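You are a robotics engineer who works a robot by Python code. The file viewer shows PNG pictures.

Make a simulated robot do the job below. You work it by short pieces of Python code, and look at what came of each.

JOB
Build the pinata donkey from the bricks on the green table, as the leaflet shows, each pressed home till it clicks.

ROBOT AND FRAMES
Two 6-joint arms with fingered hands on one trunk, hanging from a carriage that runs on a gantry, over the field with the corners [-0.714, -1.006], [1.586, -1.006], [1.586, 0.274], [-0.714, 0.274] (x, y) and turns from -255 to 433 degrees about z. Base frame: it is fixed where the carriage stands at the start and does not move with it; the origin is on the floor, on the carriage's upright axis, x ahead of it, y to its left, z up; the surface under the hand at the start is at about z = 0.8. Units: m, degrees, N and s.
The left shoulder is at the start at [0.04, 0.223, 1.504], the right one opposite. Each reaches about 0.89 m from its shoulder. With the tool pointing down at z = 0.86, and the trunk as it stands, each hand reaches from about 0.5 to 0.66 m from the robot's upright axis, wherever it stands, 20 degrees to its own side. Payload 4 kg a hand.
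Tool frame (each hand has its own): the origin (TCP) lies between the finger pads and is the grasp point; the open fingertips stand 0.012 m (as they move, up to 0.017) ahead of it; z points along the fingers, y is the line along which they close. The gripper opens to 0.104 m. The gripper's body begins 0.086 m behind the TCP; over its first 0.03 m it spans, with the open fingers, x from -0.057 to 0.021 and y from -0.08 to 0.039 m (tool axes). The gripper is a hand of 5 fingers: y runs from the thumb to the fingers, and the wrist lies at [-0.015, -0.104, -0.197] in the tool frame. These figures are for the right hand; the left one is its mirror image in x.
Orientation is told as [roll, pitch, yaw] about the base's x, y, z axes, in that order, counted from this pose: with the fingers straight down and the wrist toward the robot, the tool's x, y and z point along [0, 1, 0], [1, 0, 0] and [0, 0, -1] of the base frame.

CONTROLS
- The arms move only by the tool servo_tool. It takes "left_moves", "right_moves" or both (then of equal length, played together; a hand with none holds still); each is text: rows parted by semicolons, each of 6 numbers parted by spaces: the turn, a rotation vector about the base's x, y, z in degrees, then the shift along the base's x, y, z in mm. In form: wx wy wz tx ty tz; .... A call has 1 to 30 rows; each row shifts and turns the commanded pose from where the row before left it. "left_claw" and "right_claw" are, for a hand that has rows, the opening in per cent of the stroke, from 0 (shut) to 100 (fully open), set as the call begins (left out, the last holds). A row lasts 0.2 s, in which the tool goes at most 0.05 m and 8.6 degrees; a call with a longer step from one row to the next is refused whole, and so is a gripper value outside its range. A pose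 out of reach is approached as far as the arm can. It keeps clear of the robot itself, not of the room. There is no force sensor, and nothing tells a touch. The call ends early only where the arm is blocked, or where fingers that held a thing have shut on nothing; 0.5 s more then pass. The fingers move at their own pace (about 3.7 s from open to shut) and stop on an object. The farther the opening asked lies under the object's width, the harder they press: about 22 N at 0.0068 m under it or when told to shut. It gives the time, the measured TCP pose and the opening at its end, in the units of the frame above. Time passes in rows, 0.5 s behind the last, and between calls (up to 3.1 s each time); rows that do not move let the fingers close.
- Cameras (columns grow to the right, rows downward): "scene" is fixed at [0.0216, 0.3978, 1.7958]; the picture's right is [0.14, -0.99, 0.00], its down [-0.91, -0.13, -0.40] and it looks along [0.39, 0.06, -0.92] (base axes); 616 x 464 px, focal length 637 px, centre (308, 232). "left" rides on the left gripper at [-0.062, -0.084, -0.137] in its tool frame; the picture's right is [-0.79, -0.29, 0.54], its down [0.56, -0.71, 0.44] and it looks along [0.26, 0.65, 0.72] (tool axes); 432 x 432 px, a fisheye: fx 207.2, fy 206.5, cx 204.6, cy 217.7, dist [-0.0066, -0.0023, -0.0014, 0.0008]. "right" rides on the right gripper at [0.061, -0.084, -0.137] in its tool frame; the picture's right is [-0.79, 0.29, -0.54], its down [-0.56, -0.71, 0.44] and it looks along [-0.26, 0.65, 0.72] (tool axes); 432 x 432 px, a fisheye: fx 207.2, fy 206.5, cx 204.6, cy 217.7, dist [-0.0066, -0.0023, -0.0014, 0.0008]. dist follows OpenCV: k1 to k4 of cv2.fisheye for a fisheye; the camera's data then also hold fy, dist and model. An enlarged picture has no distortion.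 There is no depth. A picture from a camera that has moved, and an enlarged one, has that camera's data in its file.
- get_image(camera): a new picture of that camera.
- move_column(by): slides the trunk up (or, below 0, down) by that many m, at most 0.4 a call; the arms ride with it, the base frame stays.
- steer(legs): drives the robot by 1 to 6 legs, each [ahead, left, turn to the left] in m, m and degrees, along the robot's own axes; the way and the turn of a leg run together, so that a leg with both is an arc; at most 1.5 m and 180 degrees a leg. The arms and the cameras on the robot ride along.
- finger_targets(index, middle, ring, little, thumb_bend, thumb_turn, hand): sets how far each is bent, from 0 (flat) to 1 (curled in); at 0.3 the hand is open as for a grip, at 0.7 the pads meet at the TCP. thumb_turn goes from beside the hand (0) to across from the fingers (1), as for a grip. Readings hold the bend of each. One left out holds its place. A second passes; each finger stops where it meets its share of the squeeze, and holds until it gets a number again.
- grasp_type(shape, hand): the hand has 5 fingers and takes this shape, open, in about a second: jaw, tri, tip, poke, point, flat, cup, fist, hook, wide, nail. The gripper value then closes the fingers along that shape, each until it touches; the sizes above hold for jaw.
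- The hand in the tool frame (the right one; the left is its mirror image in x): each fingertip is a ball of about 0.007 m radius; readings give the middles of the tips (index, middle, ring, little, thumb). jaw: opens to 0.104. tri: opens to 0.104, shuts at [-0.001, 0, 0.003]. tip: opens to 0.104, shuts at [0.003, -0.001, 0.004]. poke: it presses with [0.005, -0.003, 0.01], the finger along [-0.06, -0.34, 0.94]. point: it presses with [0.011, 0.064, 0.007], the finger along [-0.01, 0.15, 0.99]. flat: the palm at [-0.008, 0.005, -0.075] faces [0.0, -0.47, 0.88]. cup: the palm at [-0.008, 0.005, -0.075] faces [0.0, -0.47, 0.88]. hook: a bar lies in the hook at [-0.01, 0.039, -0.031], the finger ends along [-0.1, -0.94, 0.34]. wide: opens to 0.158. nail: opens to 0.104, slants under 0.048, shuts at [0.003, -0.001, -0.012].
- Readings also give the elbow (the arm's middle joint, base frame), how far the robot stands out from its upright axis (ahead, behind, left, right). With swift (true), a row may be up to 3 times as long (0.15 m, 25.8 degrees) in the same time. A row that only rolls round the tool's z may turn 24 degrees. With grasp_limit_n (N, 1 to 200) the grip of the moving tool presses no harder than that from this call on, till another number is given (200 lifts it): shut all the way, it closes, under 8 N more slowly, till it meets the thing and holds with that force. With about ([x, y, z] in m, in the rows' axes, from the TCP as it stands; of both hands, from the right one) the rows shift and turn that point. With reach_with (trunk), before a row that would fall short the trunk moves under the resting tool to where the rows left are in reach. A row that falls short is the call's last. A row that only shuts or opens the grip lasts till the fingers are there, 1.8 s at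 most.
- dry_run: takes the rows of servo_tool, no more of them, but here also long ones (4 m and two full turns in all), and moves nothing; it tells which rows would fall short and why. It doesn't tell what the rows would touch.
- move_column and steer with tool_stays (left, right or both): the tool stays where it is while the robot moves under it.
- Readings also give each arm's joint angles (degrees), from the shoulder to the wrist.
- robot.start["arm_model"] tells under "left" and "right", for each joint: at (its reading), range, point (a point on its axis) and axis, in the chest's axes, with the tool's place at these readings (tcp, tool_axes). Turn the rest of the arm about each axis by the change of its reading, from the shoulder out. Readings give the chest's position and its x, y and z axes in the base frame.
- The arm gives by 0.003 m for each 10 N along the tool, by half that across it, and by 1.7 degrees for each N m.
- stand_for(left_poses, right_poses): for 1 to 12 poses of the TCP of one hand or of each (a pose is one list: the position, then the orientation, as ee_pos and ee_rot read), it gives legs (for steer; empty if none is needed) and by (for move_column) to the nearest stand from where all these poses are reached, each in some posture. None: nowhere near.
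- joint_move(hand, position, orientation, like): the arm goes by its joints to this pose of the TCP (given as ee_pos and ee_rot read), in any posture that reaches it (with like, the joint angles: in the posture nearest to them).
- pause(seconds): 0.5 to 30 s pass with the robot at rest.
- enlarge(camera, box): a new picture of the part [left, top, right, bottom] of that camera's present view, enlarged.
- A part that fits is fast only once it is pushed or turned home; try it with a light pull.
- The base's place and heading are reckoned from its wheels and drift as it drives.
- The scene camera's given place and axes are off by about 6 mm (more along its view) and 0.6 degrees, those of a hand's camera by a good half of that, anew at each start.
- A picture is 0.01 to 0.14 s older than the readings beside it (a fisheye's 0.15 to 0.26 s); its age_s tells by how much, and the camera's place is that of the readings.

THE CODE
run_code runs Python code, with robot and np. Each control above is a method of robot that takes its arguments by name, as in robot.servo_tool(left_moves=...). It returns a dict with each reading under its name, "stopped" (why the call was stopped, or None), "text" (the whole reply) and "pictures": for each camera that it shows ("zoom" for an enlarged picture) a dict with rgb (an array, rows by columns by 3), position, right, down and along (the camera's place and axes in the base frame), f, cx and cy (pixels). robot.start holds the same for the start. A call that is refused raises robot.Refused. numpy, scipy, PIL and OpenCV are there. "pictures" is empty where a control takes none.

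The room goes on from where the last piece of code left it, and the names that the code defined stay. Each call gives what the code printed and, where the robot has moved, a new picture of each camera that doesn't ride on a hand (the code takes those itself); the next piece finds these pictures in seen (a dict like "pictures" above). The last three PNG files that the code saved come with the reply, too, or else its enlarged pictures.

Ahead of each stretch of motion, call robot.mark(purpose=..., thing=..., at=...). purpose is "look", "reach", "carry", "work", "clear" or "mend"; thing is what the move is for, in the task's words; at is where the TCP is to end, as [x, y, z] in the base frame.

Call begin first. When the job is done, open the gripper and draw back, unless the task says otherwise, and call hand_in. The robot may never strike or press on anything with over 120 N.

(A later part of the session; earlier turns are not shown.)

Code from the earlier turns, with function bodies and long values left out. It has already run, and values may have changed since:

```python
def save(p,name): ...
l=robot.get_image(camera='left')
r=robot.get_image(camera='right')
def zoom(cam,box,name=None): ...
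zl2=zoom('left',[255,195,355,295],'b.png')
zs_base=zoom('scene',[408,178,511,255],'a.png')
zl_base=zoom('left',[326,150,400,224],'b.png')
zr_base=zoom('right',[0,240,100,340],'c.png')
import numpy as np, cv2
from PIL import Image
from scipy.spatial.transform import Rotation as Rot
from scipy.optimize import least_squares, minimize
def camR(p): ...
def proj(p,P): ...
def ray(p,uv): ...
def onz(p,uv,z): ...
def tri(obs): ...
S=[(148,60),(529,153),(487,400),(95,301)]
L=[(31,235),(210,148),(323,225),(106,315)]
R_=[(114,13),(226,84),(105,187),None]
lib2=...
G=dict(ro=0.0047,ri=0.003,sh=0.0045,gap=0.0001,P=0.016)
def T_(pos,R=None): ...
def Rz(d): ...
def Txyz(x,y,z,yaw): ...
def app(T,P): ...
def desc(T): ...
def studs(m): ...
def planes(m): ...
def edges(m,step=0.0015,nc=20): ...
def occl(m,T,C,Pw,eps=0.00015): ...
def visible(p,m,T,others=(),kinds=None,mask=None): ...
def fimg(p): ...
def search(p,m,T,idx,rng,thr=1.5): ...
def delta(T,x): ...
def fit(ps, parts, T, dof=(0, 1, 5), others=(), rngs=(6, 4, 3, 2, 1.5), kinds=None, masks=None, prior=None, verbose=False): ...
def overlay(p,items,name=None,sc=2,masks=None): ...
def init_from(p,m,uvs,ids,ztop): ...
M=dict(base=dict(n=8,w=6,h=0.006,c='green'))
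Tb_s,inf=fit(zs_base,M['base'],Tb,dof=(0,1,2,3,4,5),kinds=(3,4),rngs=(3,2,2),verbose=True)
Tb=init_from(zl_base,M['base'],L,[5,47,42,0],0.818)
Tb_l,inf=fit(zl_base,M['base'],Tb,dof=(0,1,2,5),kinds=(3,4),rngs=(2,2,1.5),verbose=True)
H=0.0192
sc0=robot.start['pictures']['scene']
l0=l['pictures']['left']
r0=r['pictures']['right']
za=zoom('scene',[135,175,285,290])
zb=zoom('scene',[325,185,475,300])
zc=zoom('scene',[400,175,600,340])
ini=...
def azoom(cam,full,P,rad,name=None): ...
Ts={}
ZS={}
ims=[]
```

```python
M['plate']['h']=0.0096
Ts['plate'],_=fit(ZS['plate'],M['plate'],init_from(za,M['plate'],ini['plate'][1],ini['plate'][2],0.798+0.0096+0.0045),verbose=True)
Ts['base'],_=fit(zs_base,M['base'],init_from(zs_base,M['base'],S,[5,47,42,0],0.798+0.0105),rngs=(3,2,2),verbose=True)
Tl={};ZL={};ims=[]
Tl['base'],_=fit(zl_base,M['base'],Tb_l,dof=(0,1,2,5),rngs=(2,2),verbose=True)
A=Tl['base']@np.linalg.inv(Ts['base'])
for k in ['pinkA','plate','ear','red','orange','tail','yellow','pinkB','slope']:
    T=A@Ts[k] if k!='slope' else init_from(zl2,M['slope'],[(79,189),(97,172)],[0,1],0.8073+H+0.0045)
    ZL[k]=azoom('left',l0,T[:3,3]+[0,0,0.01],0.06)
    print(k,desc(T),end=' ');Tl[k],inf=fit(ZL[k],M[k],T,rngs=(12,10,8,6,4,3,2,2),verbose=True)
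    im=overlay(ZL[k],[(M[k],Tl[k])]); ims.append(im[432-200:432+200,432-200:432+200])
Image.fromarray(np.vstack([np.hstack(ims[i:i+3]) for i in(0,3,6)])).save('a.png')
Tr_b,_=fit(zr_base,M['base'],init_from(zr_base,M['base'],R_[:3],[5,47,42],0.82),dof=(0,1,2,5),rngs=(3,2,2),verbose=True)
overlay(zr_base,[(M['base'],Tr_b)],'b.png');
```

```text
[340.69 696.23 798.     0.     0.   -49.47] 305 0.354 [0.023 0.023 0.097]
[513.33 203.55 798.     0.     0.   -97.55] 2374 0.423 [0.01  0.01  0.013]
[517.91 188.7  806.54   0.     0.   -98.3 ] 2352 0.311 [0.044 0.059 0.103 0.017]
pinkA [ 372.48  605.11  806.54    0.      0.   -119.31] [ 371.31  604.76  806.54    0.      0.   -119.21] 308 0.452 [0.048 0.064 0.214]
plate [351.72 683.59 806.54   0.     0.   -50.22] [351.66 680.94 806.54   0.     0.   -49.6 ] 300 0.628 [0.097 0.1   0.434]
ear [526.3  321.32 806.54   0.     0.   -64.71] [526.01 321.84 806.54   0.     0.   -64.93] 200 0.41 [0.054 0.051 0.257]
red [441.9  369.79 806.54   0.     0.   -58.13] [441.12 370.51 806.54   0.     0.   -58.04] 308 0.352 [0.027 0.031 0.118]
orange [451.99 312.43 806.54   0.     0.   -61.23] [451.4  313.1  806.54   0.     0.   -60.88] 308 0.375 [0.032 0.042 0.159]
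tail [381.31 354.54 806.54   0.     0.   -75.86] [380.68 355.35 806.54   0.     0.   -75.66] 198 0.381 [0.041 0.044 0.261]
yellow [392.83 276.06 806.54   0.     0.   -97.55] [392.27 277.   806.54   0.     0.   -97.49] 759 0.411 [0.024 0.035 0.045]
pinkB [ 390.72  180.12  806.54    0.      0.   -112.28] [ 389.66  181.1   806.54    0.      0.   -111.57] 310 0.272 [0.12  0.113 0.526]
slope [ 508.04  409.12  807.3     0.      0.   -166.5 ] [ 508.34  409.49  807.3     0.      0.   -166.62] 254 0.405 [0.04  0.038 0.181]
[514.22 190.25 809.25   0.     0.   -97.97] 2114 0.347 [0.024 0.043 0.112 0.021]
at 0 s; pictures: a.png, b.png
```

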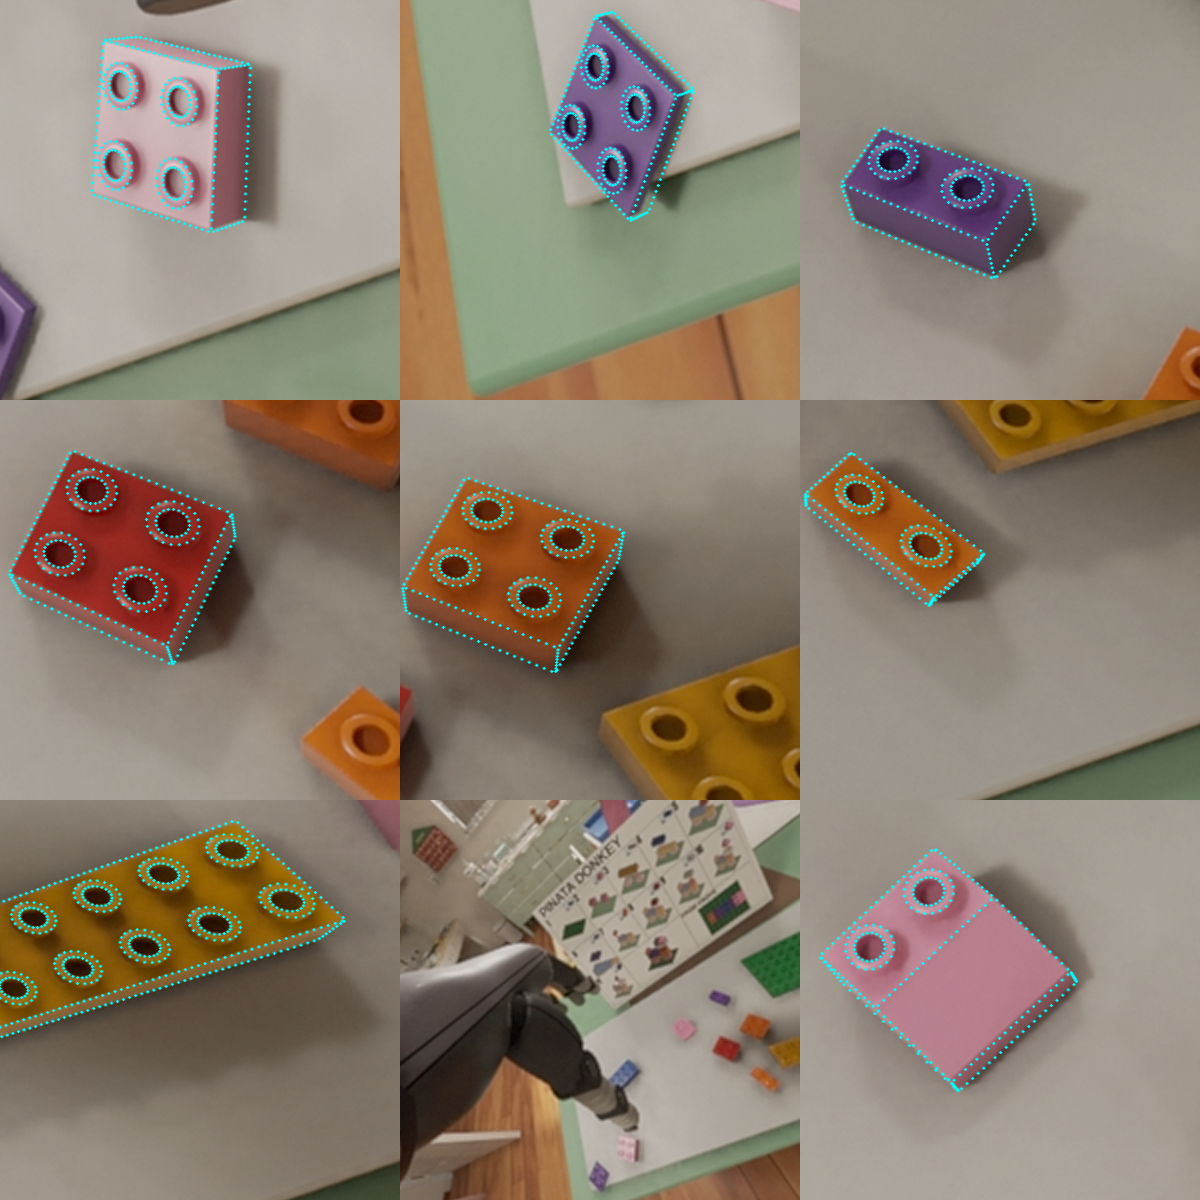

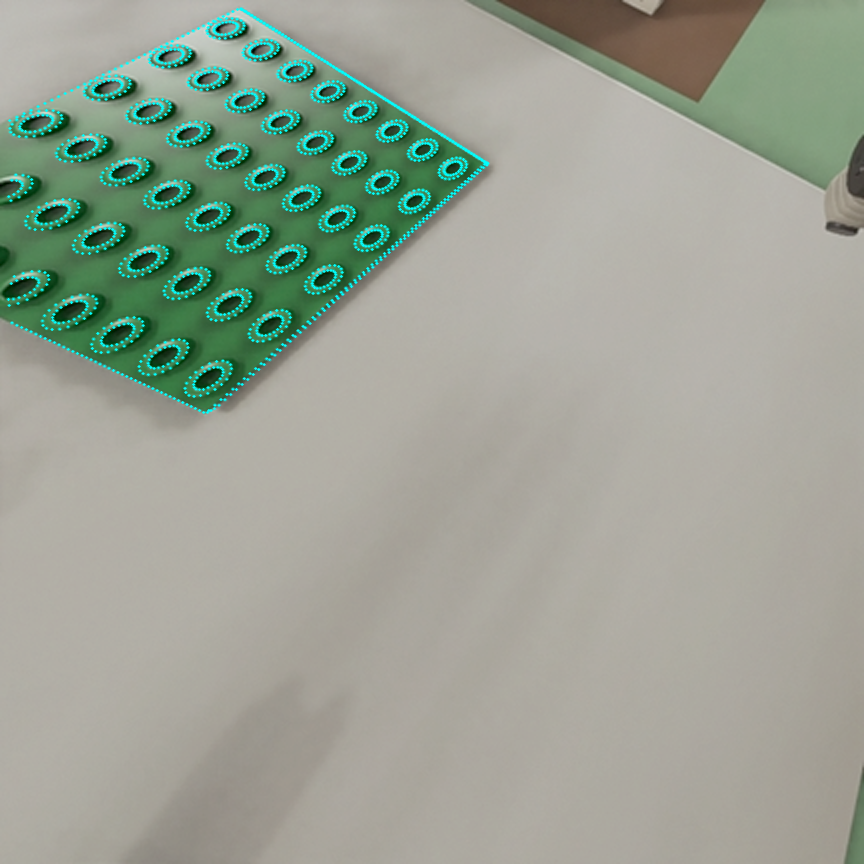

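```python
lib3=r'''
R0=np.array([[0,1,0],[1,0,0],[0,0,-1.]]).T
def tool(pos,yaw=0,roll=0,pitch=0): return T_(pos,Rot.from_euler('xyz',[roll,pitch,yaw],degrees=True).as_matrix()@R0)
def meas(r,h='left'):
    a=r[h+'_ee_rot']; return tool(r[h+'_ee_pos'],a[2],a[0],a[1])
def tdesc(T): return np.round(np.r_[T[:3,3]*1000,Rot.from_matrix(T[:3,:3]@R0.T).as_euler('xyz',degrees=True)],2)
def rows_of(T0,Tl):
    out=[]
    for T in Tl:
        out.append(np.r_[np.degrees(Rot.from_matrix(T[:3,:3]@T0[:3,:3].T).as_rotvec()),(T[:3,3]-T0[:3,3])*1000]); T0=T
    return np.array(out)
def txt(rows): return '; '.join(' '.join('%.3f'%v for v in r) for r in rows)
def up(T,dz): T=T.copy(); T[2,3]+=dz; return T
def path(T0,wps,v=0.04,w=7.0,blend=0.03,nmin=2,rot_span=None):
    # rounded polyline with eased speed
    W=[T0]+list(wps); P=np.array([T[:3,3] for T in W]); RV=np.array([Rot.from_matrix(T[:3,:3]@T0[:3,:3].T).as_rotvec() for T in W])
    X=np.c_[P,RV*v/np.radians(w)]; pts=[X[0]]
    for i in range(1,len(X)-1):
        a=X[i-1]-X[i]; b=X[i+1]-X[i]; la=np.linalg.norm(a[:3])+1e-9; lb=np.linalg.norm(b[:3])+1e-9
        A=X[i]+a*min(0.5,blend/la); B=X[i]+b*min(0.5,1.5*blend/lb)
        for t in np.linspace(0,1,15): pts.append((1-t)**2*A+2*t*(1-t)*X[i]+t*t*B)
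    pts.append(X[-1]); pts=np.array(pts); d=np.diff(pts,axis=0)
    s=np.r_[0,np.cumsum(np.maximum(np.linalg.norm(d[:,:3],axis=1),np.linalg.norm(d[:,3:],axis=1))+1e-12)]
    for n in range(nmin,31):
        k=np.arange(n)+0.5; sp=np.minimum(1,np.minimum(k/2.5,(n-k)/3.0)); sp=sp/sp.sum()*s[-1]
        if sp.max()<=v: break
    q=np.cumsum(sp); Y=np.stack([np.interp(q,s,pts[:,j]) for j in range(6)],1)
    return [T_(y[:3],Rot.from_rotvec(y[3:]*np.radians(w)/v).as_matrix()@T0[:3,:3]) for y in Y]
def show(r):
    print('t',r['clock'],'stop',r['stopped'],'cmd',tdesc(ST['cmd']),'meas',tdesc(meas(r)),'w',r['left_gripper_width'])
    print('   tips',(np.array(r['left_fingertips'])[[0,1,4]]*1000).round(1).tolist(),'bend',r['left_bend'],'chest z',r['chest position'][2])
def play(Tl,claw=None,hold=0,**kw):
    rows=rows_of(ST['cmd'],Tl) if len(Tl) else np.zeros((0,6))
    if hold: rows=np.vstack([rows,np.zeros((hold,6))])
    if claw is not None: kw['left_claw']=float(claw)
    r=robot.servo_tool(left_moves=txt(rows),**kw)
    if len(Tl): ST['cmd']=Tl[-1].copy()
    ST['r']=r; LOG.append((ST['cmd'].copy(),{k:v for k,v in r.items() if k!='pictures'})); show(r)
    if r['stopped']: print(r['text'])
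    return r
def go(wps,claw=None,hold=0,v=0.04,blend=0.03,nmin=2,**kw):
    if isinstance(wps,np.ndarray): wps=[wps]
    return play(path(ST['cmd'],wps,v=v,blend=blend,nmin=nmin),claw,hold,**kw)
def mark(p,th,T): robot.mark(purpose=p,thing=th,at=[round(float(x),4) for x in T[:3,3]])
'''
open('lib3.py','w').write(lib3); exec(lib3)
ST=dict(cmd=tool([0.4255,0.4666,1.0804],0),r=robot.start); LOG=[]
ZB=0.808
B={}
for k in Ts: B[k]=A@Ts[k]; B[k][:3,3]+=[-0.0007,0.0005,0]
B['slope']=Tl['slope'].copy()
for k in B: B[k][2,3]=ZB; B[k][:2,3]+=[-0.001,0.0005]
SLOT=dict(pinkA=(1.5,0),pinkB=(5.5,0),yellow=(3.5,1),blue=(2.5,2),orange=(5.5,2),plate=(2.5,3),tail=(1,3),red=(5.5,3),white=(6,4),slope=(6.5,5),ear=(5,5))
def slot(k): c,lv=SLOT[k]; return T_([(c-3.5)*0.016,0,M['base']['h']+lv*H])
def yawof(T): return np.degrees(np.arctan2(T[1,0],T[0,0]))
def grasp_pose(T,dz=0.016,dyaw=0): return tool(T[:3,3]+[0,0,dz],yawof(T)+90+dyaw)
for k in SLOT:
    g=grasp_pose(B[k]); pl=grasp_pose(B['base']@slot(k))
    d=robot.dry_run(left_moves=txt(rows_of(ST['cmd'],[up(g,0.06),g,up(g,0.12),up(pl,0.05),pl])))
    print(k,tdesc(g),tdesc(pl),d['text'])
```

```text
pinkA [370.78 606.11 824.     0.     0.   -29.31] [520.83 221.36 830.     0.     0.    -8.3 ] left hand would fall short: row 2, 3 (row 2: the arm is stretched; short by 0.05 m and 0.0 degrees; another posture of the arm reaches the last pose; with reach_with the robot looks for a place from which the rows are in reach)
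left fingertips at the last pose, as now bent (base frame): [[0.576, 0.202, 0.827], [0.58, 0.223, 0.826], [0.583, 0.244, 0.83], [0.583, 0.268, 0.848], [0.462, 0.23, 0.828]]
pinkB [389.02 181.12 824.     0.     0.   -22.28] [511.59 158.03 830.     0.     0.    -8.3 ] left hand would fall short: row 4 (row 4: the arm would meet the robot's body; short by 0.072 m and 8.0 degrees; another posture of the arm reaches the last pose; with reach_with the robot looks for a place from which the rows are in reach)
left fingertips at the last pose, as now bent (base frame): [[0.567, 0.139, 0.827], [0.571, 0.159, 0.826], [0.574, 0.18, 0.83], [0.573, 0.204, 0.848], [0.452, 0.166, 0.828]]
yellow [391.13 277.06 824.     0.     0.    -7.55] [516.21 189.7  849.2    0.     0.    -8.3 ] every row is in reach
left fingertips at the last pose, as now bent (base frame): [[0.571, 0.17, 0.846], [0.575, 0.191, 0.845], [0.578, 0.212, 0.849], [0.578, 0.236, 0.867], [0.457, 0.198, 0.847]]
blue [485.87 564.47 824.     0.     0.    16.77] [518.52 205.53 868.4    0.     0.    -8.3 ] left hand would fall short: row 2 (row 2: the arm is stretched; short by 0.012 m and 0.0 degrees; another posture of the arm reaches the last pose; with reach_with the robot looks for a place from which the rows are in reach)
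left fingertips at the last pose, as now bent (base frame): [[0.574, 0.186, 0.865], [0.578, 0.207, 0.864], [0.581, 0.228, 0.868], [0.58, 0.252, 0.886], [0.459, 0.214, 0.866]]
orange [450.29 313.43 824.     0.     0.    28.77] [511.59 158.03 868.4    0.     0.    -8.3 ] left hand would fall short: row 4 (row 4: the arm would meet the robot's body; short by 0.028 m and 6.0 degrees; no clear posture reaches the last pose from here; it does with the tool turned by [-2.0, -15.0, 0.0] degrees about the base axes; with reach_with the robot looks for a place from which the rows are in reach)
left fingertips at the last pose, as now bent (base frame): [[0.567, 0.139, 0.865], [0.571, 0.159, 0.864], [0.574, 0.18, 0.868], [0.573, 0.204, 0.886], [0.452, 0.166, 0.866]]
plate [350.02 684.59 824.     0.     0.    39.78] [518.52 205.53 887.6    0.     0.    -8.3 ] left hand would fall short: row 2 (row 2: the arm is stretched; short by 0.003 m and 0.0 degrees; another posture of the arm reaches the last pose; with reach_with the robot looks for a place from which the rows are in reach)
left fingertips at the last pose, as now bent (base frame): [[0.574, 0.186, 0.884], [0.578, 0.207, 0.883], [0.581, 0.228, 0.887], [0.58, 0.252, 0.905], [0.459, 0.214, 0.885]]
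tail [379.61 355.54 824.     0.     0.    14.14] [521.99 229.28 887.6    0.     0.    -8.3 ] every row is in reach
left fingertips at the last pose, as now bent (base frame): [[0.577, 0.21, 0.884], [0.581, 0.231, 0.883], [0.584, 0.251, 0.887], [0.584, 0.276, 0.905], [0.463, 0.238, 0.885]]
red [440.2  370.79 824.     0.     0.    31.87] [511.59 158.03 887.6    0.     0.    -8.3 ] left hand would fall short: row 4, 5 (row 4: the arm would meet the robot's body; short by 0.032 m and 6.0 degrees; no clear posture reaches the last pose from here; it does with the tool turned by [-2.0, -15.0, 0.0] degrees about the base axes; with reach_with the robot looks for a place from which the rows are in reach)
left fingertips at the last pose, as now bent (base frame): [[0.567, 0.139, 0.884], [0.571, 0.159, 0.883], [0.574, 0.18, 0.887], [0.573, 0.204, 0.905], [0.452, 0.166, 0.885]]
white [486.39 639.97 824.     0.     0.   -19.83] [510.44 150.12 906.8    0.     0.    -8.3 ] left hand would fall short: row 1, 2, 3, 4, 5 (row 1: the arm is stretched; short by 0.051 m and 3.0 degrees; no clear posture reaches the last pose from here; it does with the tool turned by [-2.0, -15.0, 0.0] degrees about the base axes; with reach_with the robot looks for a place from which the rows are in reach)
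left fingertips at the last pose, as now bent (base frame): [[0.565, 0.131, 0.904], [0.569, 0.151, 0.903], [0.573, 0.172, 0.907], [0.572, 0.197, 0.925], [0.451, 0.159, 0.905]]
slope [507.34 409.99 824.     0.     0.   -76.62] [509.28 142.2  926.     0.     0.    -8.3 ] left hand would fall short: row 1, 2, 3, 4, 5 (row 1: the arm is stretched; short by 0.019 m and 6.0 degrees; no clear posture reaches the last pose from here; it does with the tool turned by [15.0, -2.0, 0.0] degrees about the base axes; with reach_with the robot looks for a place from which the rows are in reach)
left fingertips at the last pose, as now bent (base frame): [[0.564, 0.123, 0.923], [0.568, 0.144, 0.922], [0.571, 0.164, 0.926], [0.571, 0.189, 0.944], [0.45, 0.151, 0.924]]
ear [524.6  322.32 824.     0.     0.    25.29] [512.75 165.95 926.     0.     0.    -8.3 ] left hand would fall short: row 4, 5 (row 4: the arm would meet the robot's body; short by 0.027 m and 6.0 degrees; no clear posture reaches the last pose from here; it does with the tool turned by [-2.0, -15.0, 0.0] degrees about the base axes; with reach_with the robot looks for a place from which the rows are in reach)
left fingertips at the last pose, as now bent (base frame): [[0.568, 0.147, 0.923], [0.572, 0.167, 0.922], [0.575, 0.188, 0.926], [0.574, 0.212, 0.944], [0.454, 0.174, 0.924]]
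at 0 s; pictures: scene
```

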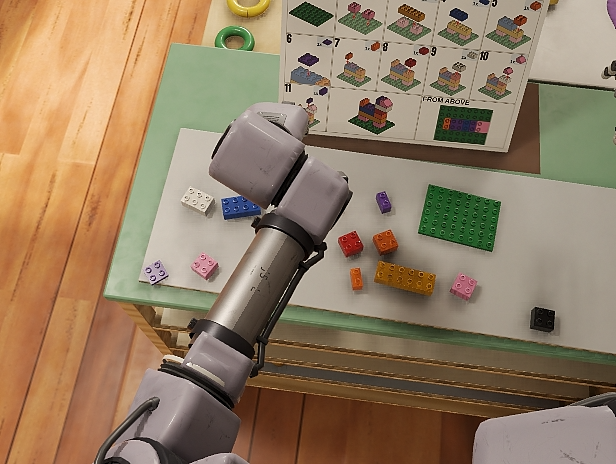

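```python
AM=robot.start['arm_model']
def fk(q,h='left',pts=False):
    m=AM[h]; T=np.eye(4); J=[]
    for i in range(7):
        ax=np.array(m['axis'][i],float); p=np.array(m['point'][i])
        J.append(app(T,p))
        if np.linalg.norm(ax)<0.5: continue
        R=Rot.from_rotvec(ax/np.linalg.norm(ax)*np.radians(q[i]-m['at'][i])).as_matrix()
        T=T@T_(p-R@p,R)
    E=T@T_(m['tcp'],np.array(m['tool_axes']).T)
    return (E,np.array(J)) if pts else E
def ik(T,chest,q0,h='left'):
    Tc=np.linalg.inv(chest)@T; ii=[0,1,3,4,5,6]; rg=np.array(AM[h]['range'])[ii]
    def f(x):
        q=np.zeros(7); q[ii]=x; E=fk(q,h)
        return np.r_[(E[:3,3]-Tc[:3,3])*1000,Rot.from_matrix(E[:3,:3]@Tc[:3,:3].T).as_rotvec()*300]
    s=least_squares(f,np.clip(np.array(q0)[ii],rg[:,0]+.1,rg[:,1]-.1),bounds=(rg[:,0],rg[:,1]),max_nfev=40)
    q=np.zeros(7); q[ii]=s.x; return q,np.linalg.norm(s.fun)
q0=robot.start['left_joint angles']
for ch in ([0,0,1.504-0.12,0],[0,0.08,1.504-0.12,0],[0,0,1.504-0.17,0]):
    C=Txyz(*ch); print(ch)
    for k in SLOT:
        g=grasp_pose(B[k]); pl=grasp_pose(B['base']@slot(k))
        a=ik(g,C,q0); b=ik(pl,C,q0); print('  ',k,a[0].round(0),round(a[1],1),b[0].round(0),round(b[1],1))
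```

```text
[0, 0, 1.384, 0]
   pinkA [ -2.  52.   0.  62.  93. -53. -70.] 0.0 [  7.  -5.   0.  87.   1. -57. -10.] 0.0
   pinkB [-14. -10.   0. 108.   7. -61. -29.] 0.0 [  5. -14.   0.  86.  -9. -55.  -9.] 0.0
   yellow [-15.   4.   0. 108.   9. -55.  -8.] 0.0 [  6. -10.   0.  90.  -4. -59. -10.] 0.0
   blue [  7.  33.   0.  68.  29. -42.   7.] 0.0 [  6.  -8.   0.  94.  -2. -63. -10.] 0.0
   orange [ -5.  -1.   0.  93. -21. -57.  35.] 0.0 [  5. -16.   0.  93. -10. -62. -10.] 0.0
   plate [-14.  47.   0.  71.  25. -32.  44.] 0.0 [  7.  -8.   0.  97.  -3. -67. -10.] 0.0
   tail [-18.  12.   0. 105.  -2. -52.  22.] 0.0 [  7.  -4.   0.  97.   1. -67.  -9.] 0.0
   red [ -6.   8.   0.  93. -15. -57.  40.] 0.0 [  6. -17.   0.  96. -10. -65. -11.] 0.0
   white [ 37.  41.   0.  21.  72. -55. -79.] 17.9 [  6. -19.   0.  99. -12. -68. -12.] 0.0
   slope [  34.   25.    0.   43.   58.  -85. -100.] 0.0 [  7. -21.   0. 101. -14. -71. -13.] 0.0
   ear [  8.   1.   0.  79. -17. -54.  31.] 0.0 [  7. -17.   0. 102. -10. -72. -12.] 0.0
[0, 0.08, 1.384, 0]
   pinkA [-14.  50.   0.  84.  81. -44. -51.] 0.0 [  7. -16.   0.  83. -11. -54.  -8.] 0.0
   pinkB [-13. -23.   0. 104.  -2. -58. -34.] 8.8 [  6. -23.   0.  80. -18. -50.  -6.] 9.5
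   yellow [-15. -12.   0. 107.  -4. -55. -13.] 0.0 [  6. -22.   0.  86. -16. -55.  -8.] 0.0
   blue [  2.  25.   0.  80.  15. -47.  17.] 0.0 [  6. -20.   0.  90. -14. -60.  -9.] 0.0
   orange [ -4. -13.   0.  91. -34. -55.  36.] 0.0 [  7. -23.   0.  87. -15. -58.  -9.] 21.9
   plate [-21.  43.   0.  85.  10. -39.  57.] 0.0 [  7. -21.   0.  93. -15. -63. -10.] 0.0
   tail [-17.  -4.   0. 106. -14. -53.  16.] 0.0 [  7. -17.   0.  94. -11. -64. -10.] 0.0
   red [ -6.  -5.   0.  94. -27. -57.  39.] 0.0 [  8. -23.   0.  90. -14. -62. -10.] 27.5
   white [ 17.  38.   0.  55.  67. -53. -53.] 0.0 [  9. -23.   0.  92. -13. -65. -11.] 38.7
   slope [ 25.  18.   0.  62.  54. -85. -88.] 0.0 [ 10. -23.   0.  94. -12. -69. -12.] 49.6
   ear [  8.  -9.   0.  78. -29. -54.  34.] 0.0 [  9. -23.   0.  96. -13. -69. -12.] 31.4
[0, 0, 1.334, 0]
   pinkA [-11.  61.   0.  74.  98. -49. -62.] 0.0 [  7.  -6.   0.  95.   0. -66.  -9.] 0.0
   pinkB [-13. -12.   0. 117.   5. -70. -29.] 0.0 [  5. -16.   0.  95. -10. -64. -11.] 0.0
   yellow [-15.   5.   0. 117.   8. -64.  -6.] 0.0 [  7. -12.   0.  98.  -5. -68. -10.] 0.0
   blue [  3.  38.   0.  79.  30. -49.  14.] 0.0 [  8.  -9.   0. 101.  -3. -72. -10.] 0.0
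   orange [ -4.  -1.   0. 102. -20. -66.  31.] 0.0 [  7. -18.   0. 101. -11. -70. -12.] 0.0
   plate [-23.  57.   0.  81.  26. -34.  55.] 0.0 [  8. -10.   0. 104.  -4. -76. -10.] 0.0
   tail [-19.  15.   0. 115.  -0. -60.  23.] 0.0 [  9.  -5.   0. 104.   1. -76.  -9.] 0.0
   red [ -6.   9.   0. 103. -13. -66.  37.] 0.0 [  7. -19.   0. 103. -12. -74. -12.] 0.0
   white [ 33.  44.   0.  34.  71. -61. -69.] 0.0 [  8. -21.   0. 105. -14. -76. -13.] 0.0
   slope [ 28.  28.   0.  60.  61. -91. -89.] 0.0 [  9. -23.   0. 107. -15. -79. -14.] 2.1
   ear [  8.   1.   0.  89. -15. -64.  28.] 0.0 [ 10. -19.   0. 108. -12. -81. -13.] 0.0
at 0 s; pictures: none, as the robot has not moved
```

```python
pl=grasp_pose(B['base']@slot('red'))
d=robot.dry_run(left_moves='0 0 0 0 0 0;'+txt(rows_of(ST['cmd'],[up(pl,0.05)])),right_moves='0 0 0 -100 -350 0;0 0 0 0 0 0'); print(d['text'][:300])
C0=Txyz(0,0,1.504,0)
for x,z in((0.515,0.85),(0.515,0.95),(0.515,1.05),(0.515,1.12),(0.39,0.9),(0.39,1.0),(0.6,1.0),(0.6,1.1)):
    for y in np.arange(0.30,0.05,-0.01):
        T=tool([x,y,z],-8)
        d=robot.dry_run(left_moves='0 0 0 0 0 0;'+txt(rows_of(ST['cmd'],[T])),right_moves='0 0 0 -100 -350 0;0 0 0 0 0 0')
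        if 'every row' not in d['text']: print(x,z,round(y,2),ik(T,C0,q0)[0].round(0),d['text'][30:100]); break
```

```text
left hand would fall short: row 2 (row 2: the arm would meet the robot's body; short by 0.024 m and 1.0 degrees; no clear posture reaches the last pose from here; it does with the tool turned by [-2.0, -15.0, 0.0] degrees about the base axes; with reach_with the robot looks for a place from which th
0.515 0.85 0.3 [ 10.   5.   0.  64.  15. -38. -16.] ow 1, 2 (row 1: joint 4, 6 at its end (1 is at the shoulder); short by
0.515 0.95 0.3 [  6.   7.   0.  88.  12. -57. -10.] ow 1, 2 (row 1: joint 4, 6 at its end (1 is at the shoulder); short by
0.515 1.05 0.3 [  7.   8.   0. 104.  13. -74.  -6.] ow 1, 2 (row 1: joint 4, 6 at its end (1 is at the shoulder); short by
0.515 1.12 0.3 [ 11.  10.   0. 113.  14. -86.  -3.] ow 1, 2 (row 1: joint 4, 6 at its end (1 is at the shoulder); short by
0.39 0.9 0.3 [-14.   8.   0.  98.  13. -47.  -9.] ow 1, 2 (row 1: joint 4, 6 at its end (1 is at the shoulder); short by
0.39 1.0 0.3 [-16.  11.   0. 117.  13. -64.  -3.] ow 1, 2 (row 1: joint 4, 6 at its end (1 is at the shoulder); short by
0.6 1.0 0.3 [ 21.   6.   0.  77.  12. -61. -11.] ow 1, 2 (row 1: joint 4, 6 at its end (1 is at the shoulder); short by
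0.6 1.1 0.3 [ 23.   7.   0.  91.  12. -78.  -7.] ow 1, 2 (row 1: joint 4, 6 at its end (1 is at the shoulder); short by
at 0 s; pictures: scene
```

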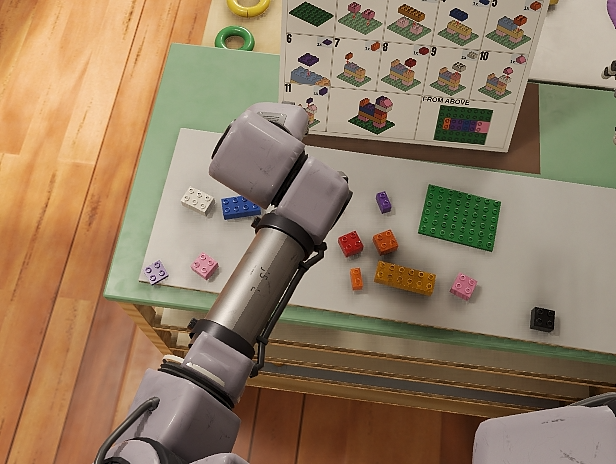

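```python
for x,z in ((0.515,0.85),(0.515,0.95),(0.515,1.05),(0.515,1.12),(0.39,0.9),(0.39,1.0),(0.3,0.9),(0.6,1.0),(0.6,1.1)):
    for y in np.arange(0.30,0.05,-0.01):
        T=tool([x,y,z],-8)
        d=robot.dry_run(left_moves=txt(rows_of(ST['cmd'],[T])))
        if 'every row' not in d['text']: print(x,z,round(y,2),ik(T,C0,q0)[0].round(0),d['text'][30:100]); break
poses=[]
for k in SLOT:
    g=grasp_pose(B[k]); pl=grasp_pose(B['base']@slot(k))
    if k in('pinkA','pinkB','plate','white','slope'): poses.append(g)
    if k in('pinkB','slope'): poses+=[pl,up(pl,0.04)]
print(robot.stand_for(left_poses=[[float(v) for v in tdesc(T)/[1000,1000,1000,1,1,1]] for T in poses])['text'])
```

```text
0.515 0.85 0.15 [ 10. -12.   0.  61. -10. -34.  -3.] w 1 (row 1: the arm would meet the robot's body; short by 0.007 m and 
0.515 0.95 0.17 [  6. -13.   0.  86.  -7. -55.  -9.] w 1 (row 1: the arm would meet the robot's body; short by 0.012 m and 
0.515 1.05 0.19 [  8. -13.   0. 103.  -6. -74. -11.] w 1 (row 1: the arm would meet the robot's body; short by 0.009 m and 
0.515 1.12 0.2 [ 12. -12.   0. 111.  -6. -87. -11.] w 1 (row 1: the arm would meet the robot's body; short by 0.009 m and 
0.39 0.9 0.18 [-14. -13.   0.  97.  -5. -47. -13.] w 1 (row 1: the arm would meet the robot's body; short by 0.015 m and 
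0.39 1.0 0.2 [-14. -14.   0. 117.  -4. -66. -15.] w 1 (row 1: the arm would meet the robot's body; short by 0.013 m and 
0.3 0.9 0.2 [-28. -12.   0. 108.  -0. -44. -17.] w 1 (row 1: the arm would meet the robot's body; short by 0.007 m and 
0.6 1.0 0.16 [ 20. -12.   0.  75.  -8. -59.  -6.] w 1 (row 1: the arm would meet the robot's body; short by 0.006 m and 
0.6 1.1 0.16 [ 23. -15.   0.  89. -10. -76.  -7.] w 1 (row 1: the arm would meet the robot's body; short by 0.024 m and 
legs: None
by: None
at 0 s; pictures: scene
```

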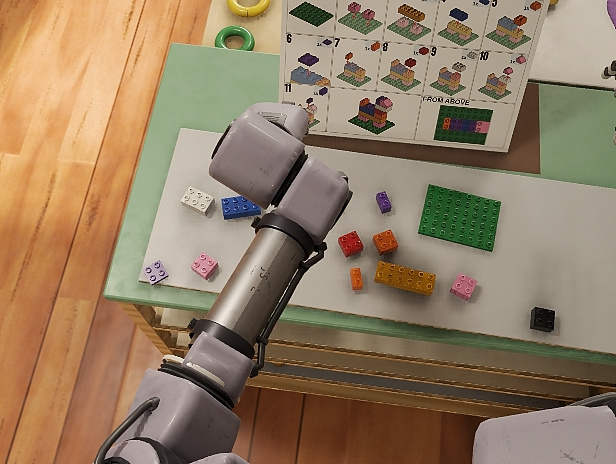

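```python
import time
def rodr(a,t):
    K=np.array([[0,-a[2],a[1]],[a[2],0,-a[0]],[-a[1],a[0],0]]); return np.eye(3)+np.sin(t)*K+(1-np.cos(t))*K@K
II=[0,1,3,4,5,6]
AX={h:(np.array(AM[h]['axis'])[II]/np.linalg.norm(np.array(AM[h]['axis'])[II],axis=1,keepdims=True),np.array(AM[h]['point'])[II],np.radians(np.array(AM[h]['at'])[II]),np.array(AM[h]['tcp']),np.array(AM[h]['tool_axes']).T) for h in AM}
def ik2(T,chest,q,h='left'):
    Tc=np.linalg.inv(chest)@T; ax,pt,at,tcp,Rt=AX[h]; q=np.radians(np.array(q,float))
    for it in range(25):
        R=np.eye(3);t=np.zeros(3);As=[];Ps=[]
        for i in range(6):
            As.append(R@ax[i]);Ps.append(R@pt[i]+t); Ri=rodr(ax[i],q[i]-at[i]); t=t+R@(pt[i]-Ri@pt[i]); R=R@Ri
        p=R@tcp+t; e=np.r_[Tc[:3,3]-p,0.3*cv2.Rodrigues(Tc[:3,:3]@(R@Rt).T)[0].ravel()]
        if np.linalg.norm(e)<1e-4: break
        As=np.array(As); J=np.vstack([np.cross(As,p-np.array(Ps)).T,0.3*As.T])
        dq=np.linalg.solve(J.T@J+1e-4*np.eye(6),J.T@e); q=q+dq*min(1,0.5/abs(dq).max())
    return np.degrees(q),np.linalg.norm(e)*1000
qs=[0,15,80,10,-55,-10]
keyp={}
for k in('pinkA','pinkB','plate','white','slope','orange'): keyp[k]=grasp_pose(B[k])
keyp['pinkB+']=up(keyp['pinkB'],0.05);keyp['or+']=up(keyp['orange'],0.08)
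keyp['head']=up(grasp_pose(B['base']@slot('slope')),0.04)
def score(s,vb=False):
    C=Txyz(s[0],s[1],1.504+s[2],s[3]*100); ms=[]
    for k,T in keyp.items():
        q,e=ik2(T,C,qs); m=min(q[1]+11,(q[2]-20)/4,(138-q[2])/2,(108+q[4])/2,(-q[4]-15)/2,(q[0]+60)/2)-e
        ms.append(m)
        if vb: print('  ',k,q.round(0),round(e,1),round(m,1))
    return min(ms)
t0=time.time()
for hd in (0,-10,-20,-30,-40):
    o=minimize(lambda s:-score(np.r_[s,hd/100]),[0.05,-0.06-hd*0.007,-0.12],method='Nelder-Mead',options=dict(maxfev=120,initial_simplex=np.array([0.05,-0.06-hd*0.007,-0.12])+np.vstack([np.zeros(3),np.eye(3)*0.04])))
    print(hd,o.x,-o.fun,time.time()-t0); score(np.r_[o.x,hd/100],True)
```

```text
0 [ 0.1073 -0.0744 -0.168 ] -3.4427765282054406 1.3146588802337646
   pinkA [-24.  70.  59. 131. -50. -90.] 0.0 9.8
   pinkB [-34.   8. 129.  19. -60. -20.] 0.0 4.3
   plate [-46.  67.  71.  24.  -8.  73.] 0.0 -3.4
   white [ 27.  54.  25.  87. -64. -84.] 4.6 -3.4
   slope [  8.  44.  75.  81. -86. -89.] 0.1 11.0
   orange [-25.  17. 116.  -8. -61.  43.] 0.0 11.1
   pinkB+ [-34.  11. 138.  18. -67. -15.] 0.0 -0.0
   or+ [-25.  25. 130.  -3. -75.  46.] 0.0 4.1
   head [ -3. -14. 134.  -6. -94. -16.] 0.0 -3.4
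-10 [-0.0322 -0.0018 -0.1739] 1.8153545101951418 2.4117558002471924
   pinkA [-30.  73.  69. 131. -37. -76.] 0.0 10.8
   pinkB [-16.   1. 119.   9. -66. -12.] 0.0 9.6
   plate [-47.  69.  77.  13. -19.  94.] 0.1 1.8
   white [ 27.  53.  28.  84. -58. -72.] 0.1 1.8
   slope [ 20.  40.  62.  74. -85. -86.] 0.1 10.4
   orange [ -9.  12. 105. -14. -69.  45.] 0.0 16.6
   pinkB+ [-15.   2. 127.   9. -76. -11.] 0.0 5.6
   or+ [ -6.  15. 117. -10. -83.  43.] 0.0 10.3
   head [ 12.  -9. 115.  -9. -90.  -2.] 0.0 2.0
-20 [-0.1893  0.1388 -0.2114] 4.161700947118467 3.428586006164551
   pinkA [-31.  76.  87.  99. -23. -29.] 0.0 4.2
   pinkB [  9.  -5.  99.  -3. -71.  -3.] 0.0 5.9
   plate [-41.  72.  91.  20. -42.  98.] 0.0 9.7
   white [ 20.  52.  49.  71. -53. -40.] 0.0 7.3
   slope [ 45.  32.  37.  59. -82. -85.] 0.0 4.2
   orange [ 15.   5.  85. -23. -75.  50.] 0.0 16.1
   pinkB+ [ 11.  -6. 105.  -4. -80.  -4.] 0.0 5.3
   or+ [ 19.   6.  95. -21. -88.  44.] 0.0 10.0
   head [ 36.  -7.  82. -14. -82.  11.] 0.0 4.2
-30 [-0.1521  0.2421 -0.0577] 1.311802776260054 4.443801641464233
   pinkA [-30.  47.  81.  65. -18. -19.] 0.0 1.5
   pinkB [  4.  -8.  73. -18. -41.  15.] 0.1 2.7
   plate [-31.  39.  78.  -7. -41.  98.] 0.0 13.2
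   white [ -1.  45.  52.  76. -30. -36.] 0.0 7.2
   slope [ 34.  29.  26.  67. -62. -94.] 0.1 1.3
   orange [  9.   1.  62. -37. -56.  76.] 0.0 10.6
   pinkB+ [  3. -10.  85. -16. -51.  11.] 0.0 1.5
   or+ [  7.   1.  81. -32. -70.  65.] 0.0 11.8
   head [ 25.  -8.  70. -23. -62.  28.] 0.0 3.3
-40 [-0.2255  0.3789 -0.1161] 3.9011492878167875 5.501232385635376
   pinkA [-34.  49.  93.  27. -23.  30.] 0.0 4.0
   pinkB [ 20.  -6.  61. -23. -48.  28.] 0.0 4.7
   plate [-32.  42.  94.  -2. -63. 103.] 0.0 13.9
   white [-10.  48.  70.  47. -30.   8.] 0.0 7.6
   slope [ 35.  30.  36.  62. -62. -75.] 0.0 4.0
   orange [ 24.   2.  53. -36. -66.  80.] 0.0 8.1
   pinkB+ [ 20.  -7.  72. -21. -57.  24.] 0.0 3.9
   or+ [ 23.   2.  70. -33. -79.  71.] 0.0 12.5
   head [ 46.  -3.  44. -25. -60.  40.] 0.0 6.0
at 0 s; pictures: none, as the robot has not moved
```

```python
for hd in (-20,-25):
    x0=np.array([-0.17,0.12-(hd+20)*0.011,-0.19])
    o=minimize(lambda s:-score(np.r_[s,hd/100]),x0,method='Nelder-Mead',options=dict(maxfev=200,initial_simplex=x0+np.vstack([np.zeros(3),np.eye(3)*0.02])))
    print(hd,o.x,-o.fun); score(np.r_[o.x,hd/100],True)
stand=[-0.17,0.16,-0.19,-0.25]; print(score(stand,True))
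Cn=Txyz(stand[0],stand[1],1.504+stand[2],stand[3]*100)
qr0=np.array(robot.start['right_joint angles'])[II]
for pos in ([0.45,-0.1,0.92],[0.42,-0.06,0.92],[0.4,-0.15,0.92]):
  for yaw in(-25,0,20,40,60):
    for pit in (0,-20):
        q,e=ik2(tool(pos,yaw,0,pit),Cn,qr0,'right'); print(pos,yaw,pit,q.round(0),round(e,1))
```

```text
-20 [-0.1466  0.1125 -0.154 ] 4.918316707326252
   pinkA [-30.  68.  79. 106. -25. -46.] 0.0 4.9
   pinkB [ -1.  -3.  99.  -1. -62.  -3.] 0.0 7.7
   plate [-37.  60.  82.  13. -36.  91.] 0.0 10.6
   white [ 18.  51.  40.  80. -48. -53.] 0.1 4.9
   slope [ 35.  34.  40.  65. -78. -89.] 0.0 5.0
   orange [  6.   7.  86. -22. -68.  54.] 0.0 16.4
   pinkB+ [  1.  -4. 107.  -2. -71.  -4.] 0.0 7.1
   or+ [  7.   8.  99. -20. -81.  48.] 0.0 13.3
   head [ 25.  -6.  90. -13. -79.  11.] 0.0 4.9
-25 [-0.1869  0.1956 -0.146 ] 3.3666042103003164
   pinkA [-31.  63.  87.  76. -22. -17.] 0.0 3.4
   pinkB [  7.  -7.  88.  -9. -58.   4.] 0.0 4.3
   plate [-33.  54.  87.   9. -47.  93.] 0.0 13.3
   white [  8.  50.  54.  72. -42. -34.] 0.0 8.4
   slope [ 39.  31.  34.  62. -73. -87.] 0.1 3.4
   orange [ 13.   3.  75. -28. -67.  60.] 0.1 13.7
   pinkB+ [  8.  -8.  96.  -9. -67.   2.] 0.0 3.4
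   or+ [ 14.   3.  89. -26. -80.  53.] 0.1 13.8
   head [ 32.  -7.  75. -18. -73.  18.] 0.0 4.1
   pinkA [-58.  79.  84.  23.  10.  53.] 0.1 -12.5
   pinkB [  3.  -4. 102.  -5. -67.   2.] 0.0 7.3
   plate [-69.  86.  91.   3. -32. 142.] 26.9 -31.4
   white [ -3.  60.  63.  82. -40. -30.] 0.1 10.6
   slope [ 27.  38.  57.  69. -78. -75.] 0.0 9.2
   orange [  8.   7.  89. -23. -75.  56.] 0.0 16.2
   pinkB+ [  5.  -4. 109.  -5. -77.   1.] 0.0 6.8
   or+ [ 11.   9. 101. -21. -89.  50.] 0.1 9.6
   head [ 30.  -4.  88. -14. -83.  15.] 0.0 6.6
-31.408505570080536
[0.45, -0.1, 0.92] -25 0 [  40.  -19.   61.  159.   66. -170.] 0.0
[0.45, -0.1, 0.92] -25 -20 [  26.  -22.   75.  153.   45. -172.] 0.0
[0.45, -0.1, 0.92] 0 0 [  42.  -14.   56.  181.   63. -199.] 0.0
[0.45, -0.1, 0.92] 0 -20 [  29.  -13.   68.  193.   45. -209.] 0.0
[0.45, -0.1, 0.92] 20 0 [  48.  -11.   44.  197.   64. -223.] 0.0
[0.45, -0.1, 0.92] 20 -20 [  35.   -8.   55.  218.   51. -237.] 0.1
[0.45, -0.1, 0.92] 40 0 [  59.   -9.   21.  210.   63. -248.] 0.0
[0.45, -0.1, 0.92] 40 -20 [  47.   -5.   32.  234.   60. -262.] 0.0
[0.45, -0.1, 0.92] 60 0 [  73.   -8.   -7.  217.   62. -273.] 34.7
[0.45, -0.1, 0.92] 60 -20 [  70.   -4.  -13.  242.   63. -293.] 32.6
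[0.42, -0.06, 0.92] -25 0 [  32.  -25.   73.  153.   69. -172.] 0.0
[0.42, -0.06, 0.92] -25 -20 [  17.  -29.   84.  149.   45. -176.] 0.1
[0.42, -0.06, 0.92] 0 0 [  34.  -19.   69.  176.   69. -199.] 0.0
[0.42, -0.06, 0.92] 0 -20 [  21.  -18.   79.  188.   48. -209.] 0.1
[0.42, -0.06, 0.92] 20 0 [  38.  -15.   61.  191.   70. -220.] 0.0
[0.42, -0.06, 0.92] 20 -20 [  27.  -12.   68.  212.   55. -233.] 0.0
[0.42, -0.06, 0.92] 40 0 [  45.  -12.   47.  203.   73. -241.] 0.0
[0.42, -0.06, 0.92] 40 -20 [  36.   -8.   52.  227.   64. -254.] 0.0
[0.42, -0.06, 0.92] 60 0 [  57.  -11.   24.  211.   74. -263.] 0.1
[0.42, -0.06, 0.92] 60 -20 [  53.   -7.   21.  236.   72. -278.] 0.0
[0.4, -0.15, 0.92] -25 0 [  32.  -14.   76.  166.   72. -177.] 0.0
[0.4, -0.15, 0.92] -25 -20 [  19.  -16.   87.  164.   49. -179.] 0.0
[0.4, -0.15, 0.92] 0 0 [  35.   -8.   70.  187.   71. -203.] 0.1
[0.4, -0.15, 0.92] 0 -20 [  23.   -6.   78.  201.   50. -211.] 0.0
[0.4, -0.15, 0.92] 20 0 [  40.   -5.   60.  202.   72. -225.] 0.0
[0.4, -0.15, 0.92] 20 -20 [  29.   -1.   66.  224.   57. -237.] 0.0
[0.4, -0.15, 0.92] 40 0 [  47.   -3.   46.  211.   76. -246.] 0.0
[0.4, -0.15, 0.92] 40 -20 [  39.    1.   47.  236.   68. -259.] 0.0
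[0.4, -0.15, 0.92] 60 0 [  59.   -2.   21.  216.   78. -270.] 0.0
[0.4, -0.15, 0.92] 60 -20 [  61.    1.    5.  241.   74. -289.] 0.1
at 0 s; pictures: none, as the robot has not moved
```

```python
print(score([-0.14,0.105,-0.15,-0.20],True))
th=np.radians(-20); V=np.array([[np.sin(th),-(1-np.cos(th))],[1-np.cos(th),np.sin(th)]])/th
al=np.linalg.solve(V,[-0.14,0.105]); print(al)
robot.mark(purpose='reach',thing='first pink 2x2 brick (leg)',at=[0.419,0.398,0.93])
r1=robot.steer(legs=[[float(al[0]),float(al[1]),-20.0]]); print(r1['text'])
r2=robot.move_column(by=-0.15,tool_stays='right'); print(r2['text'])
l1=robot.get_image(camera='left')['pictures']['left']; save(l1,'l.png')
```

```text
pinkA [-30.  68.  78. 110. -25. -50.] 0.1 4.9
   pinkB [ -2.  -3. 100.  -1. -61.  -3.] 0.1 8.4
   plate [-38.  60.  81.  12. -34.  92.] 0.0 9.7
   white [ 18.  51.  37.  82. -48. -56.] 0.0 4.4
   slope [ 33.  35.  41.  66. -78. -89.] 0.0 5.3
   orange [  4.   8.  87. -22. -67.  54.] 0.0 16.7
   pinkB+ [ -1.  -3. 108.  -1. -70.  -3.] 0.0 8.1
   or+ [  6.   9. 100. -19. -81.  49.] 0.0 13.5
   head [ 23.  -5.  92. -13. -79.  11.] 0.0 5.5
4.3509498430842815
[-0.1569  0.0795]
clock: 1.7
left_ee_pos: [0.4167, 0.3975, 1.0799]
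left_ee_rot: [0.1, -0.1, -19.8]
left_gripper_width: 0.1033
left_shape: jaw
left_bend: [0.3, 0.3, 0.3, 0.3, 0.3, 0.98]
left_fingertips: [[-0.0112, 0.0584, 0.003], [0.0096, 0.0599, 0.0039], [0.0319, 0.059, 0.0001], [0.0552, 0.0552, -0.0181], [0.0006, -0.0599, 0.0021]]
left_joint angles: [-19.5, 54.9, 0.0, 113.8, 35.7, -50.7, 25.3]
left_elbow: [0.0343, 0.5781, 1.3081]
right_ee_pos: [0.4585, -0.1115, 1.0052]
right_ee_rot: [0.1, 0.0, -19.9]
right_gripper_width: 0.1039
right_shape: jaw
right_bend: [0.3, 0.3, 0.3, 0.3, 0.3, 0.98]
right_fingertips: [[0.0107, 0.0574, 0.0021], [-0.0093, 0.0587, 0.004], [-0.0305, 0.0587, -0.0006], [-0.055, 0.0549, -0.0179], [0.0004, -0.0587, 0.0023]]
right_joint angles: [31.1, -16.1, 0.0, 58.4, 160.1, 54.0, -169.6]
right_elbow: [0.0376, -0.0943, 1.234]
trunk travel left (down, up): [-0.757, 0.043]
robot x, y, heading: [-0.1431, 0.107, -20.1]
stands out: [0.713, 0.094, 0.583, 0.292]
chest position: [-0.1406, 0.1041, 1.5031]
chest axes: [[0.9404, -0.3401, -0.0001], [0.3401, 0.9404, 0.0], [0.0001, 0.0, 1.0]]
clock: 2.4
left_ee_pos: [0.4172, 0.3983, 1.0789]
left_ee_rot: [0.1, -0.1, -19.8]
left_gripper_width: 0.1033
left_shape: jaw
left_bend: [0.3, 0.3, 0.3, 0.3, 0.3, 0.98]
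left_fingertips: [[-0.0112, 0.0584, 0.003], [0.0096, 0.0599, 0.0039], [0.0319, 0.059, 0.0001], [0.0552, 0.0552, -0.0181], [0.0006, -0.0599, 0.0021]]
left_joint angles: [-19.4, 54.5, 0.0, 113.6, 35.7, -50.7, 24.9]
left_elbow: [0.0328, 0.5761, 1.3051]
right_ee_pos: [0.458, -0.1115, 1.0053]
right_ee_rot: [0.1, 0.0, -19.9]
right_gripper_width: 0.1039
right_shape: jaw
right_bend: [0.3, 0.3, 0.3, 0.3, 0.3, 0.98]
right_fingertips: [[0.0107, 0.0574, 0.0021], [-0.0093, 0.0587, 0.004], [-0.0305, 0.0587, -0.0006], [-0.055, 0.0549, -0.0179], [0.0004, -0.0587, 0.0023]]
right_joint angles: [31.2, -16.1, 0.0, 58.4, 160.0, 54.0, -169.6]
right_elbow: [0.0368, -0.0959, 1.2384]
right hand out of reach, approached as far as the arm can: row 1
trunk travel left (down, up): [-0.755, 0.045]
robot x, y, heading: [-0.1436, 0.1073, -20.1]
stands out: [0.713, 0.094, 0.582, 0.292]
chest position: [-0.1411, 0.1044, 1.5031]
chest axes: [[0.9402, -0.3405, 0.0], [0.3405, 0.9402, 0.0], [0.0, 0.0, 1.0]]
at 2 s; pictures: scene, l.png
```

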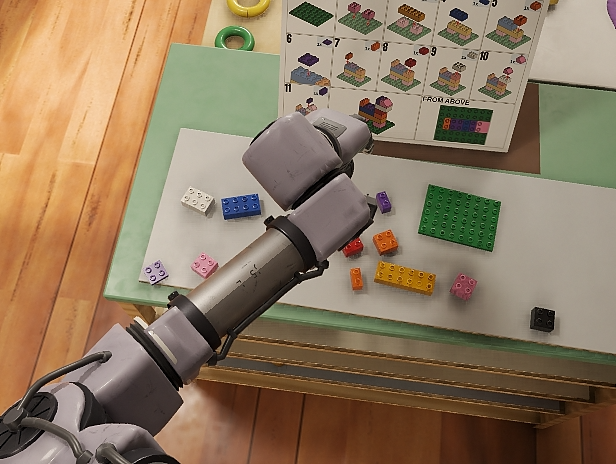

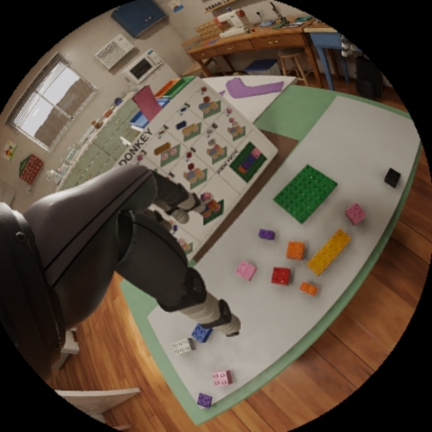

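```python
Cn=Txyz(-0.141,0.1043,1.353,-19.9)
def camT(p): return T_(p['position'],camR(p))
XC=dict(left=np.linalg.inv(meas(robot.start,'left'))@camT(l0),right=np.linalg.inv(meas(robot.start,'right'))@camT(r0))
print(XC)
def vcam(T,h):
    p=dict(l0 if h=='left' else r0); C=T@XC[h]; p.update(position=C[:3,3],right=C[:3,0],down=C[:3,1],along=C[:3,2]); return p
tg=np.array([[0.51,0.15,0.93],[0.51,0.15,0.815],[0.522,0.23,0.89]])
for pos in ([0.46,-0.08,0.94],[0.5,-0.1,0.94],[0.52,-0.08,0.94]):
  for yaw in(10,25,40):
    for pit in (-20,-35):
        T=tool(pos,yaw,0,pit); q,e=ik2(T,Cn,[35,0,60,30,-60,-50],'right'); p=vcam(T,'right')
        print(pos,yaw,pit,q.round(0),round(e,1),p['position'].round(3),proj(p,tg).round(0).tolist())
```

```text
{'left': array([[-0.7881,  0.5594,  0.2569, -0.0609],
       [-0.288 , -0.704 ,  0.6492, -0.0863],
       [ 0.544 ,  0.4376,  0.7159, -0.135 ],
       [ 0.    ,  0.    ,  0.    ,  1.    ]]), 'right': array([[-0.7889, -0.5586, -0.2561,  0.062 ],
       [ 0.2892, -0.7052,  0.6473, -0.0853],
       [-0.5422,  0.4366,  0.7179, -0.1367],
       [ 0.    ,  0.    ,  0.    ,  1.    ]])}
[0.46, -0.08, 0.94] 10 -20 [ 21. -30.  79.  -1. -50. -32.] 0.0 [ 0.324 -0.041  1.039] [[67.0, 116.0], [46.0, 184.0], [39.0, 116.0]]
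[0.46, -0.08, 0.94] 10 -35 [ 14. -27.  84.  18. -38. -47.] 0.0 [ 0.303 -0.045  1.003] [[59.0, 132.0], [30.0, 203.0], [27.0, 133.0]]
[0.46, -0.08, 0.94] 25 -20 [ 25. -23.  77.  17. -60. -46.] 0.0 [ 0.319 -0.077  1.039] [[105.0, 121.0], [79.0, 181.0], [81.0, 120.0]]
[0.46, -0.08, 0.94] 25 -35 [ 20. -19.  82.  36. -51. -58.] 0.0 [ 0.299 -0.086  1.003] [[92.0, 143.0], [62.0, 204.0], [66.0, 144.0]]
[0.46, -0.08, 0.94] 40 -20 [ 32. -18.  71.  31. -69. -57.] 0.0 [ 0.323 -0.114  1.039] [[139.0, 132.0], [109.0, 185.0], [119.0, 130.0]]
[0.46, -0.08, 0.94] 40 -35 [ 27. -13.  73.  52. -62. -67.] 0.0 [ 0.307 -0.128  1.003] [[123.0, 157.0], [91.0, 211.0], [101.0, 158.0]]
[0.5, -0.1, 0.94] 10 -20 [ 29. -25.  67.   2. -46. -29.] 0.0 [ 0.364 -0.061  1.039] [[36.0, 111.0], [20.0, 184.0], [14.0, 113.0]]
[0.5, -0.1, 0.94] 10 -35 [ 23. -23.  73.  21. -34. -44.] 0.0 [ 0.343 -0.065  1.003] [[30.0, 122.0], [4.0, 200.0], [4.0, 126.0]]
[0.5, -0.1, 0.94] 25 -20 [ 34. -20.  65.  21. -55. -45.] 0.0 [ 0.359 -0.097  1.039] [[77.0, 112.0], [55.0, 176.0], [59.0, 113.0]]
[0.5, -0.1, 0.94] 25 -35 [ 28. -16.  69.  41. -47. -59.] 0.0 [ 0.339 -0.106  1.003] [[67.0, 131.0], [38.0, 197.0], [45.0, 135.0]]
[0.5, -0.1, 0.94] 40 -20 [ 42. -15.  55.  36. -63. -60.] 0.0 [ 0.363 -0.134  1.039] [[114.0, 120.0], [88.0, 176.0], [99.0, 121.0]]
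[0.5, -0.1, 0.94] 40 -35 [ 37. -10.  57.  57. -58. -72.] 0.0 [ 0.347 -0.148  1.003] [[100.0, 144.0], [70.0, 201.0], [82.0, 148.0]]
[0.52, -0.08, 0.94] 10 -20 [ 33. -27.  60.  -1. -42. -26.] 0.0 [ 0.384 -0.041  1.039] [[29.0, 120.0], [16.0, 197.0], [8.0, 120.0]]
[0.52, -0.08, 0.94] 10 -35 [ 26. -25.  66.  19. -30. -43.] 0.0 [ 0.363 -0.045  1.003] [[25.0, 127.0], [-1.0, 211.0], [-2.0, 131.0]]
[0.52, -0.08, 0.94] 25 -20 [ 38. -21.  57.  20. -51. -45.] 0.0 [ 0.379 -0.077  1.039] [[69.0, 118.0], [48.0, 186.0], [52.0, 118.0]]
[0.52, -0.08, 0.94] 25 -35 [ 32. -18.  63.  41. -43. -60.] 0.0 [ 0.359 -0.086  1.003] [[61.0, 134.0], [32.0, 205.0], [39.0, 137.0]]
[0.52, -0.08, 0.94] 40 -20 [ 47. -16.  46.  36. -58. -61.] 0.0 [ 0.383 -0.114  1.039] [[106.0, 123.0], [80.0, 183.0], [92.0, 123.0]]
[0.52, -0.08, 0.94] 40 -35 [ 42. -12.  49.  58. -55. -75.] 0.0 [ 0.367 -0.128  1.003] [[93.0, 145.0], [63.0, 206.0], [76.0, 149.0]]
at 2 s; pictures: none, as the robot has not moved
```

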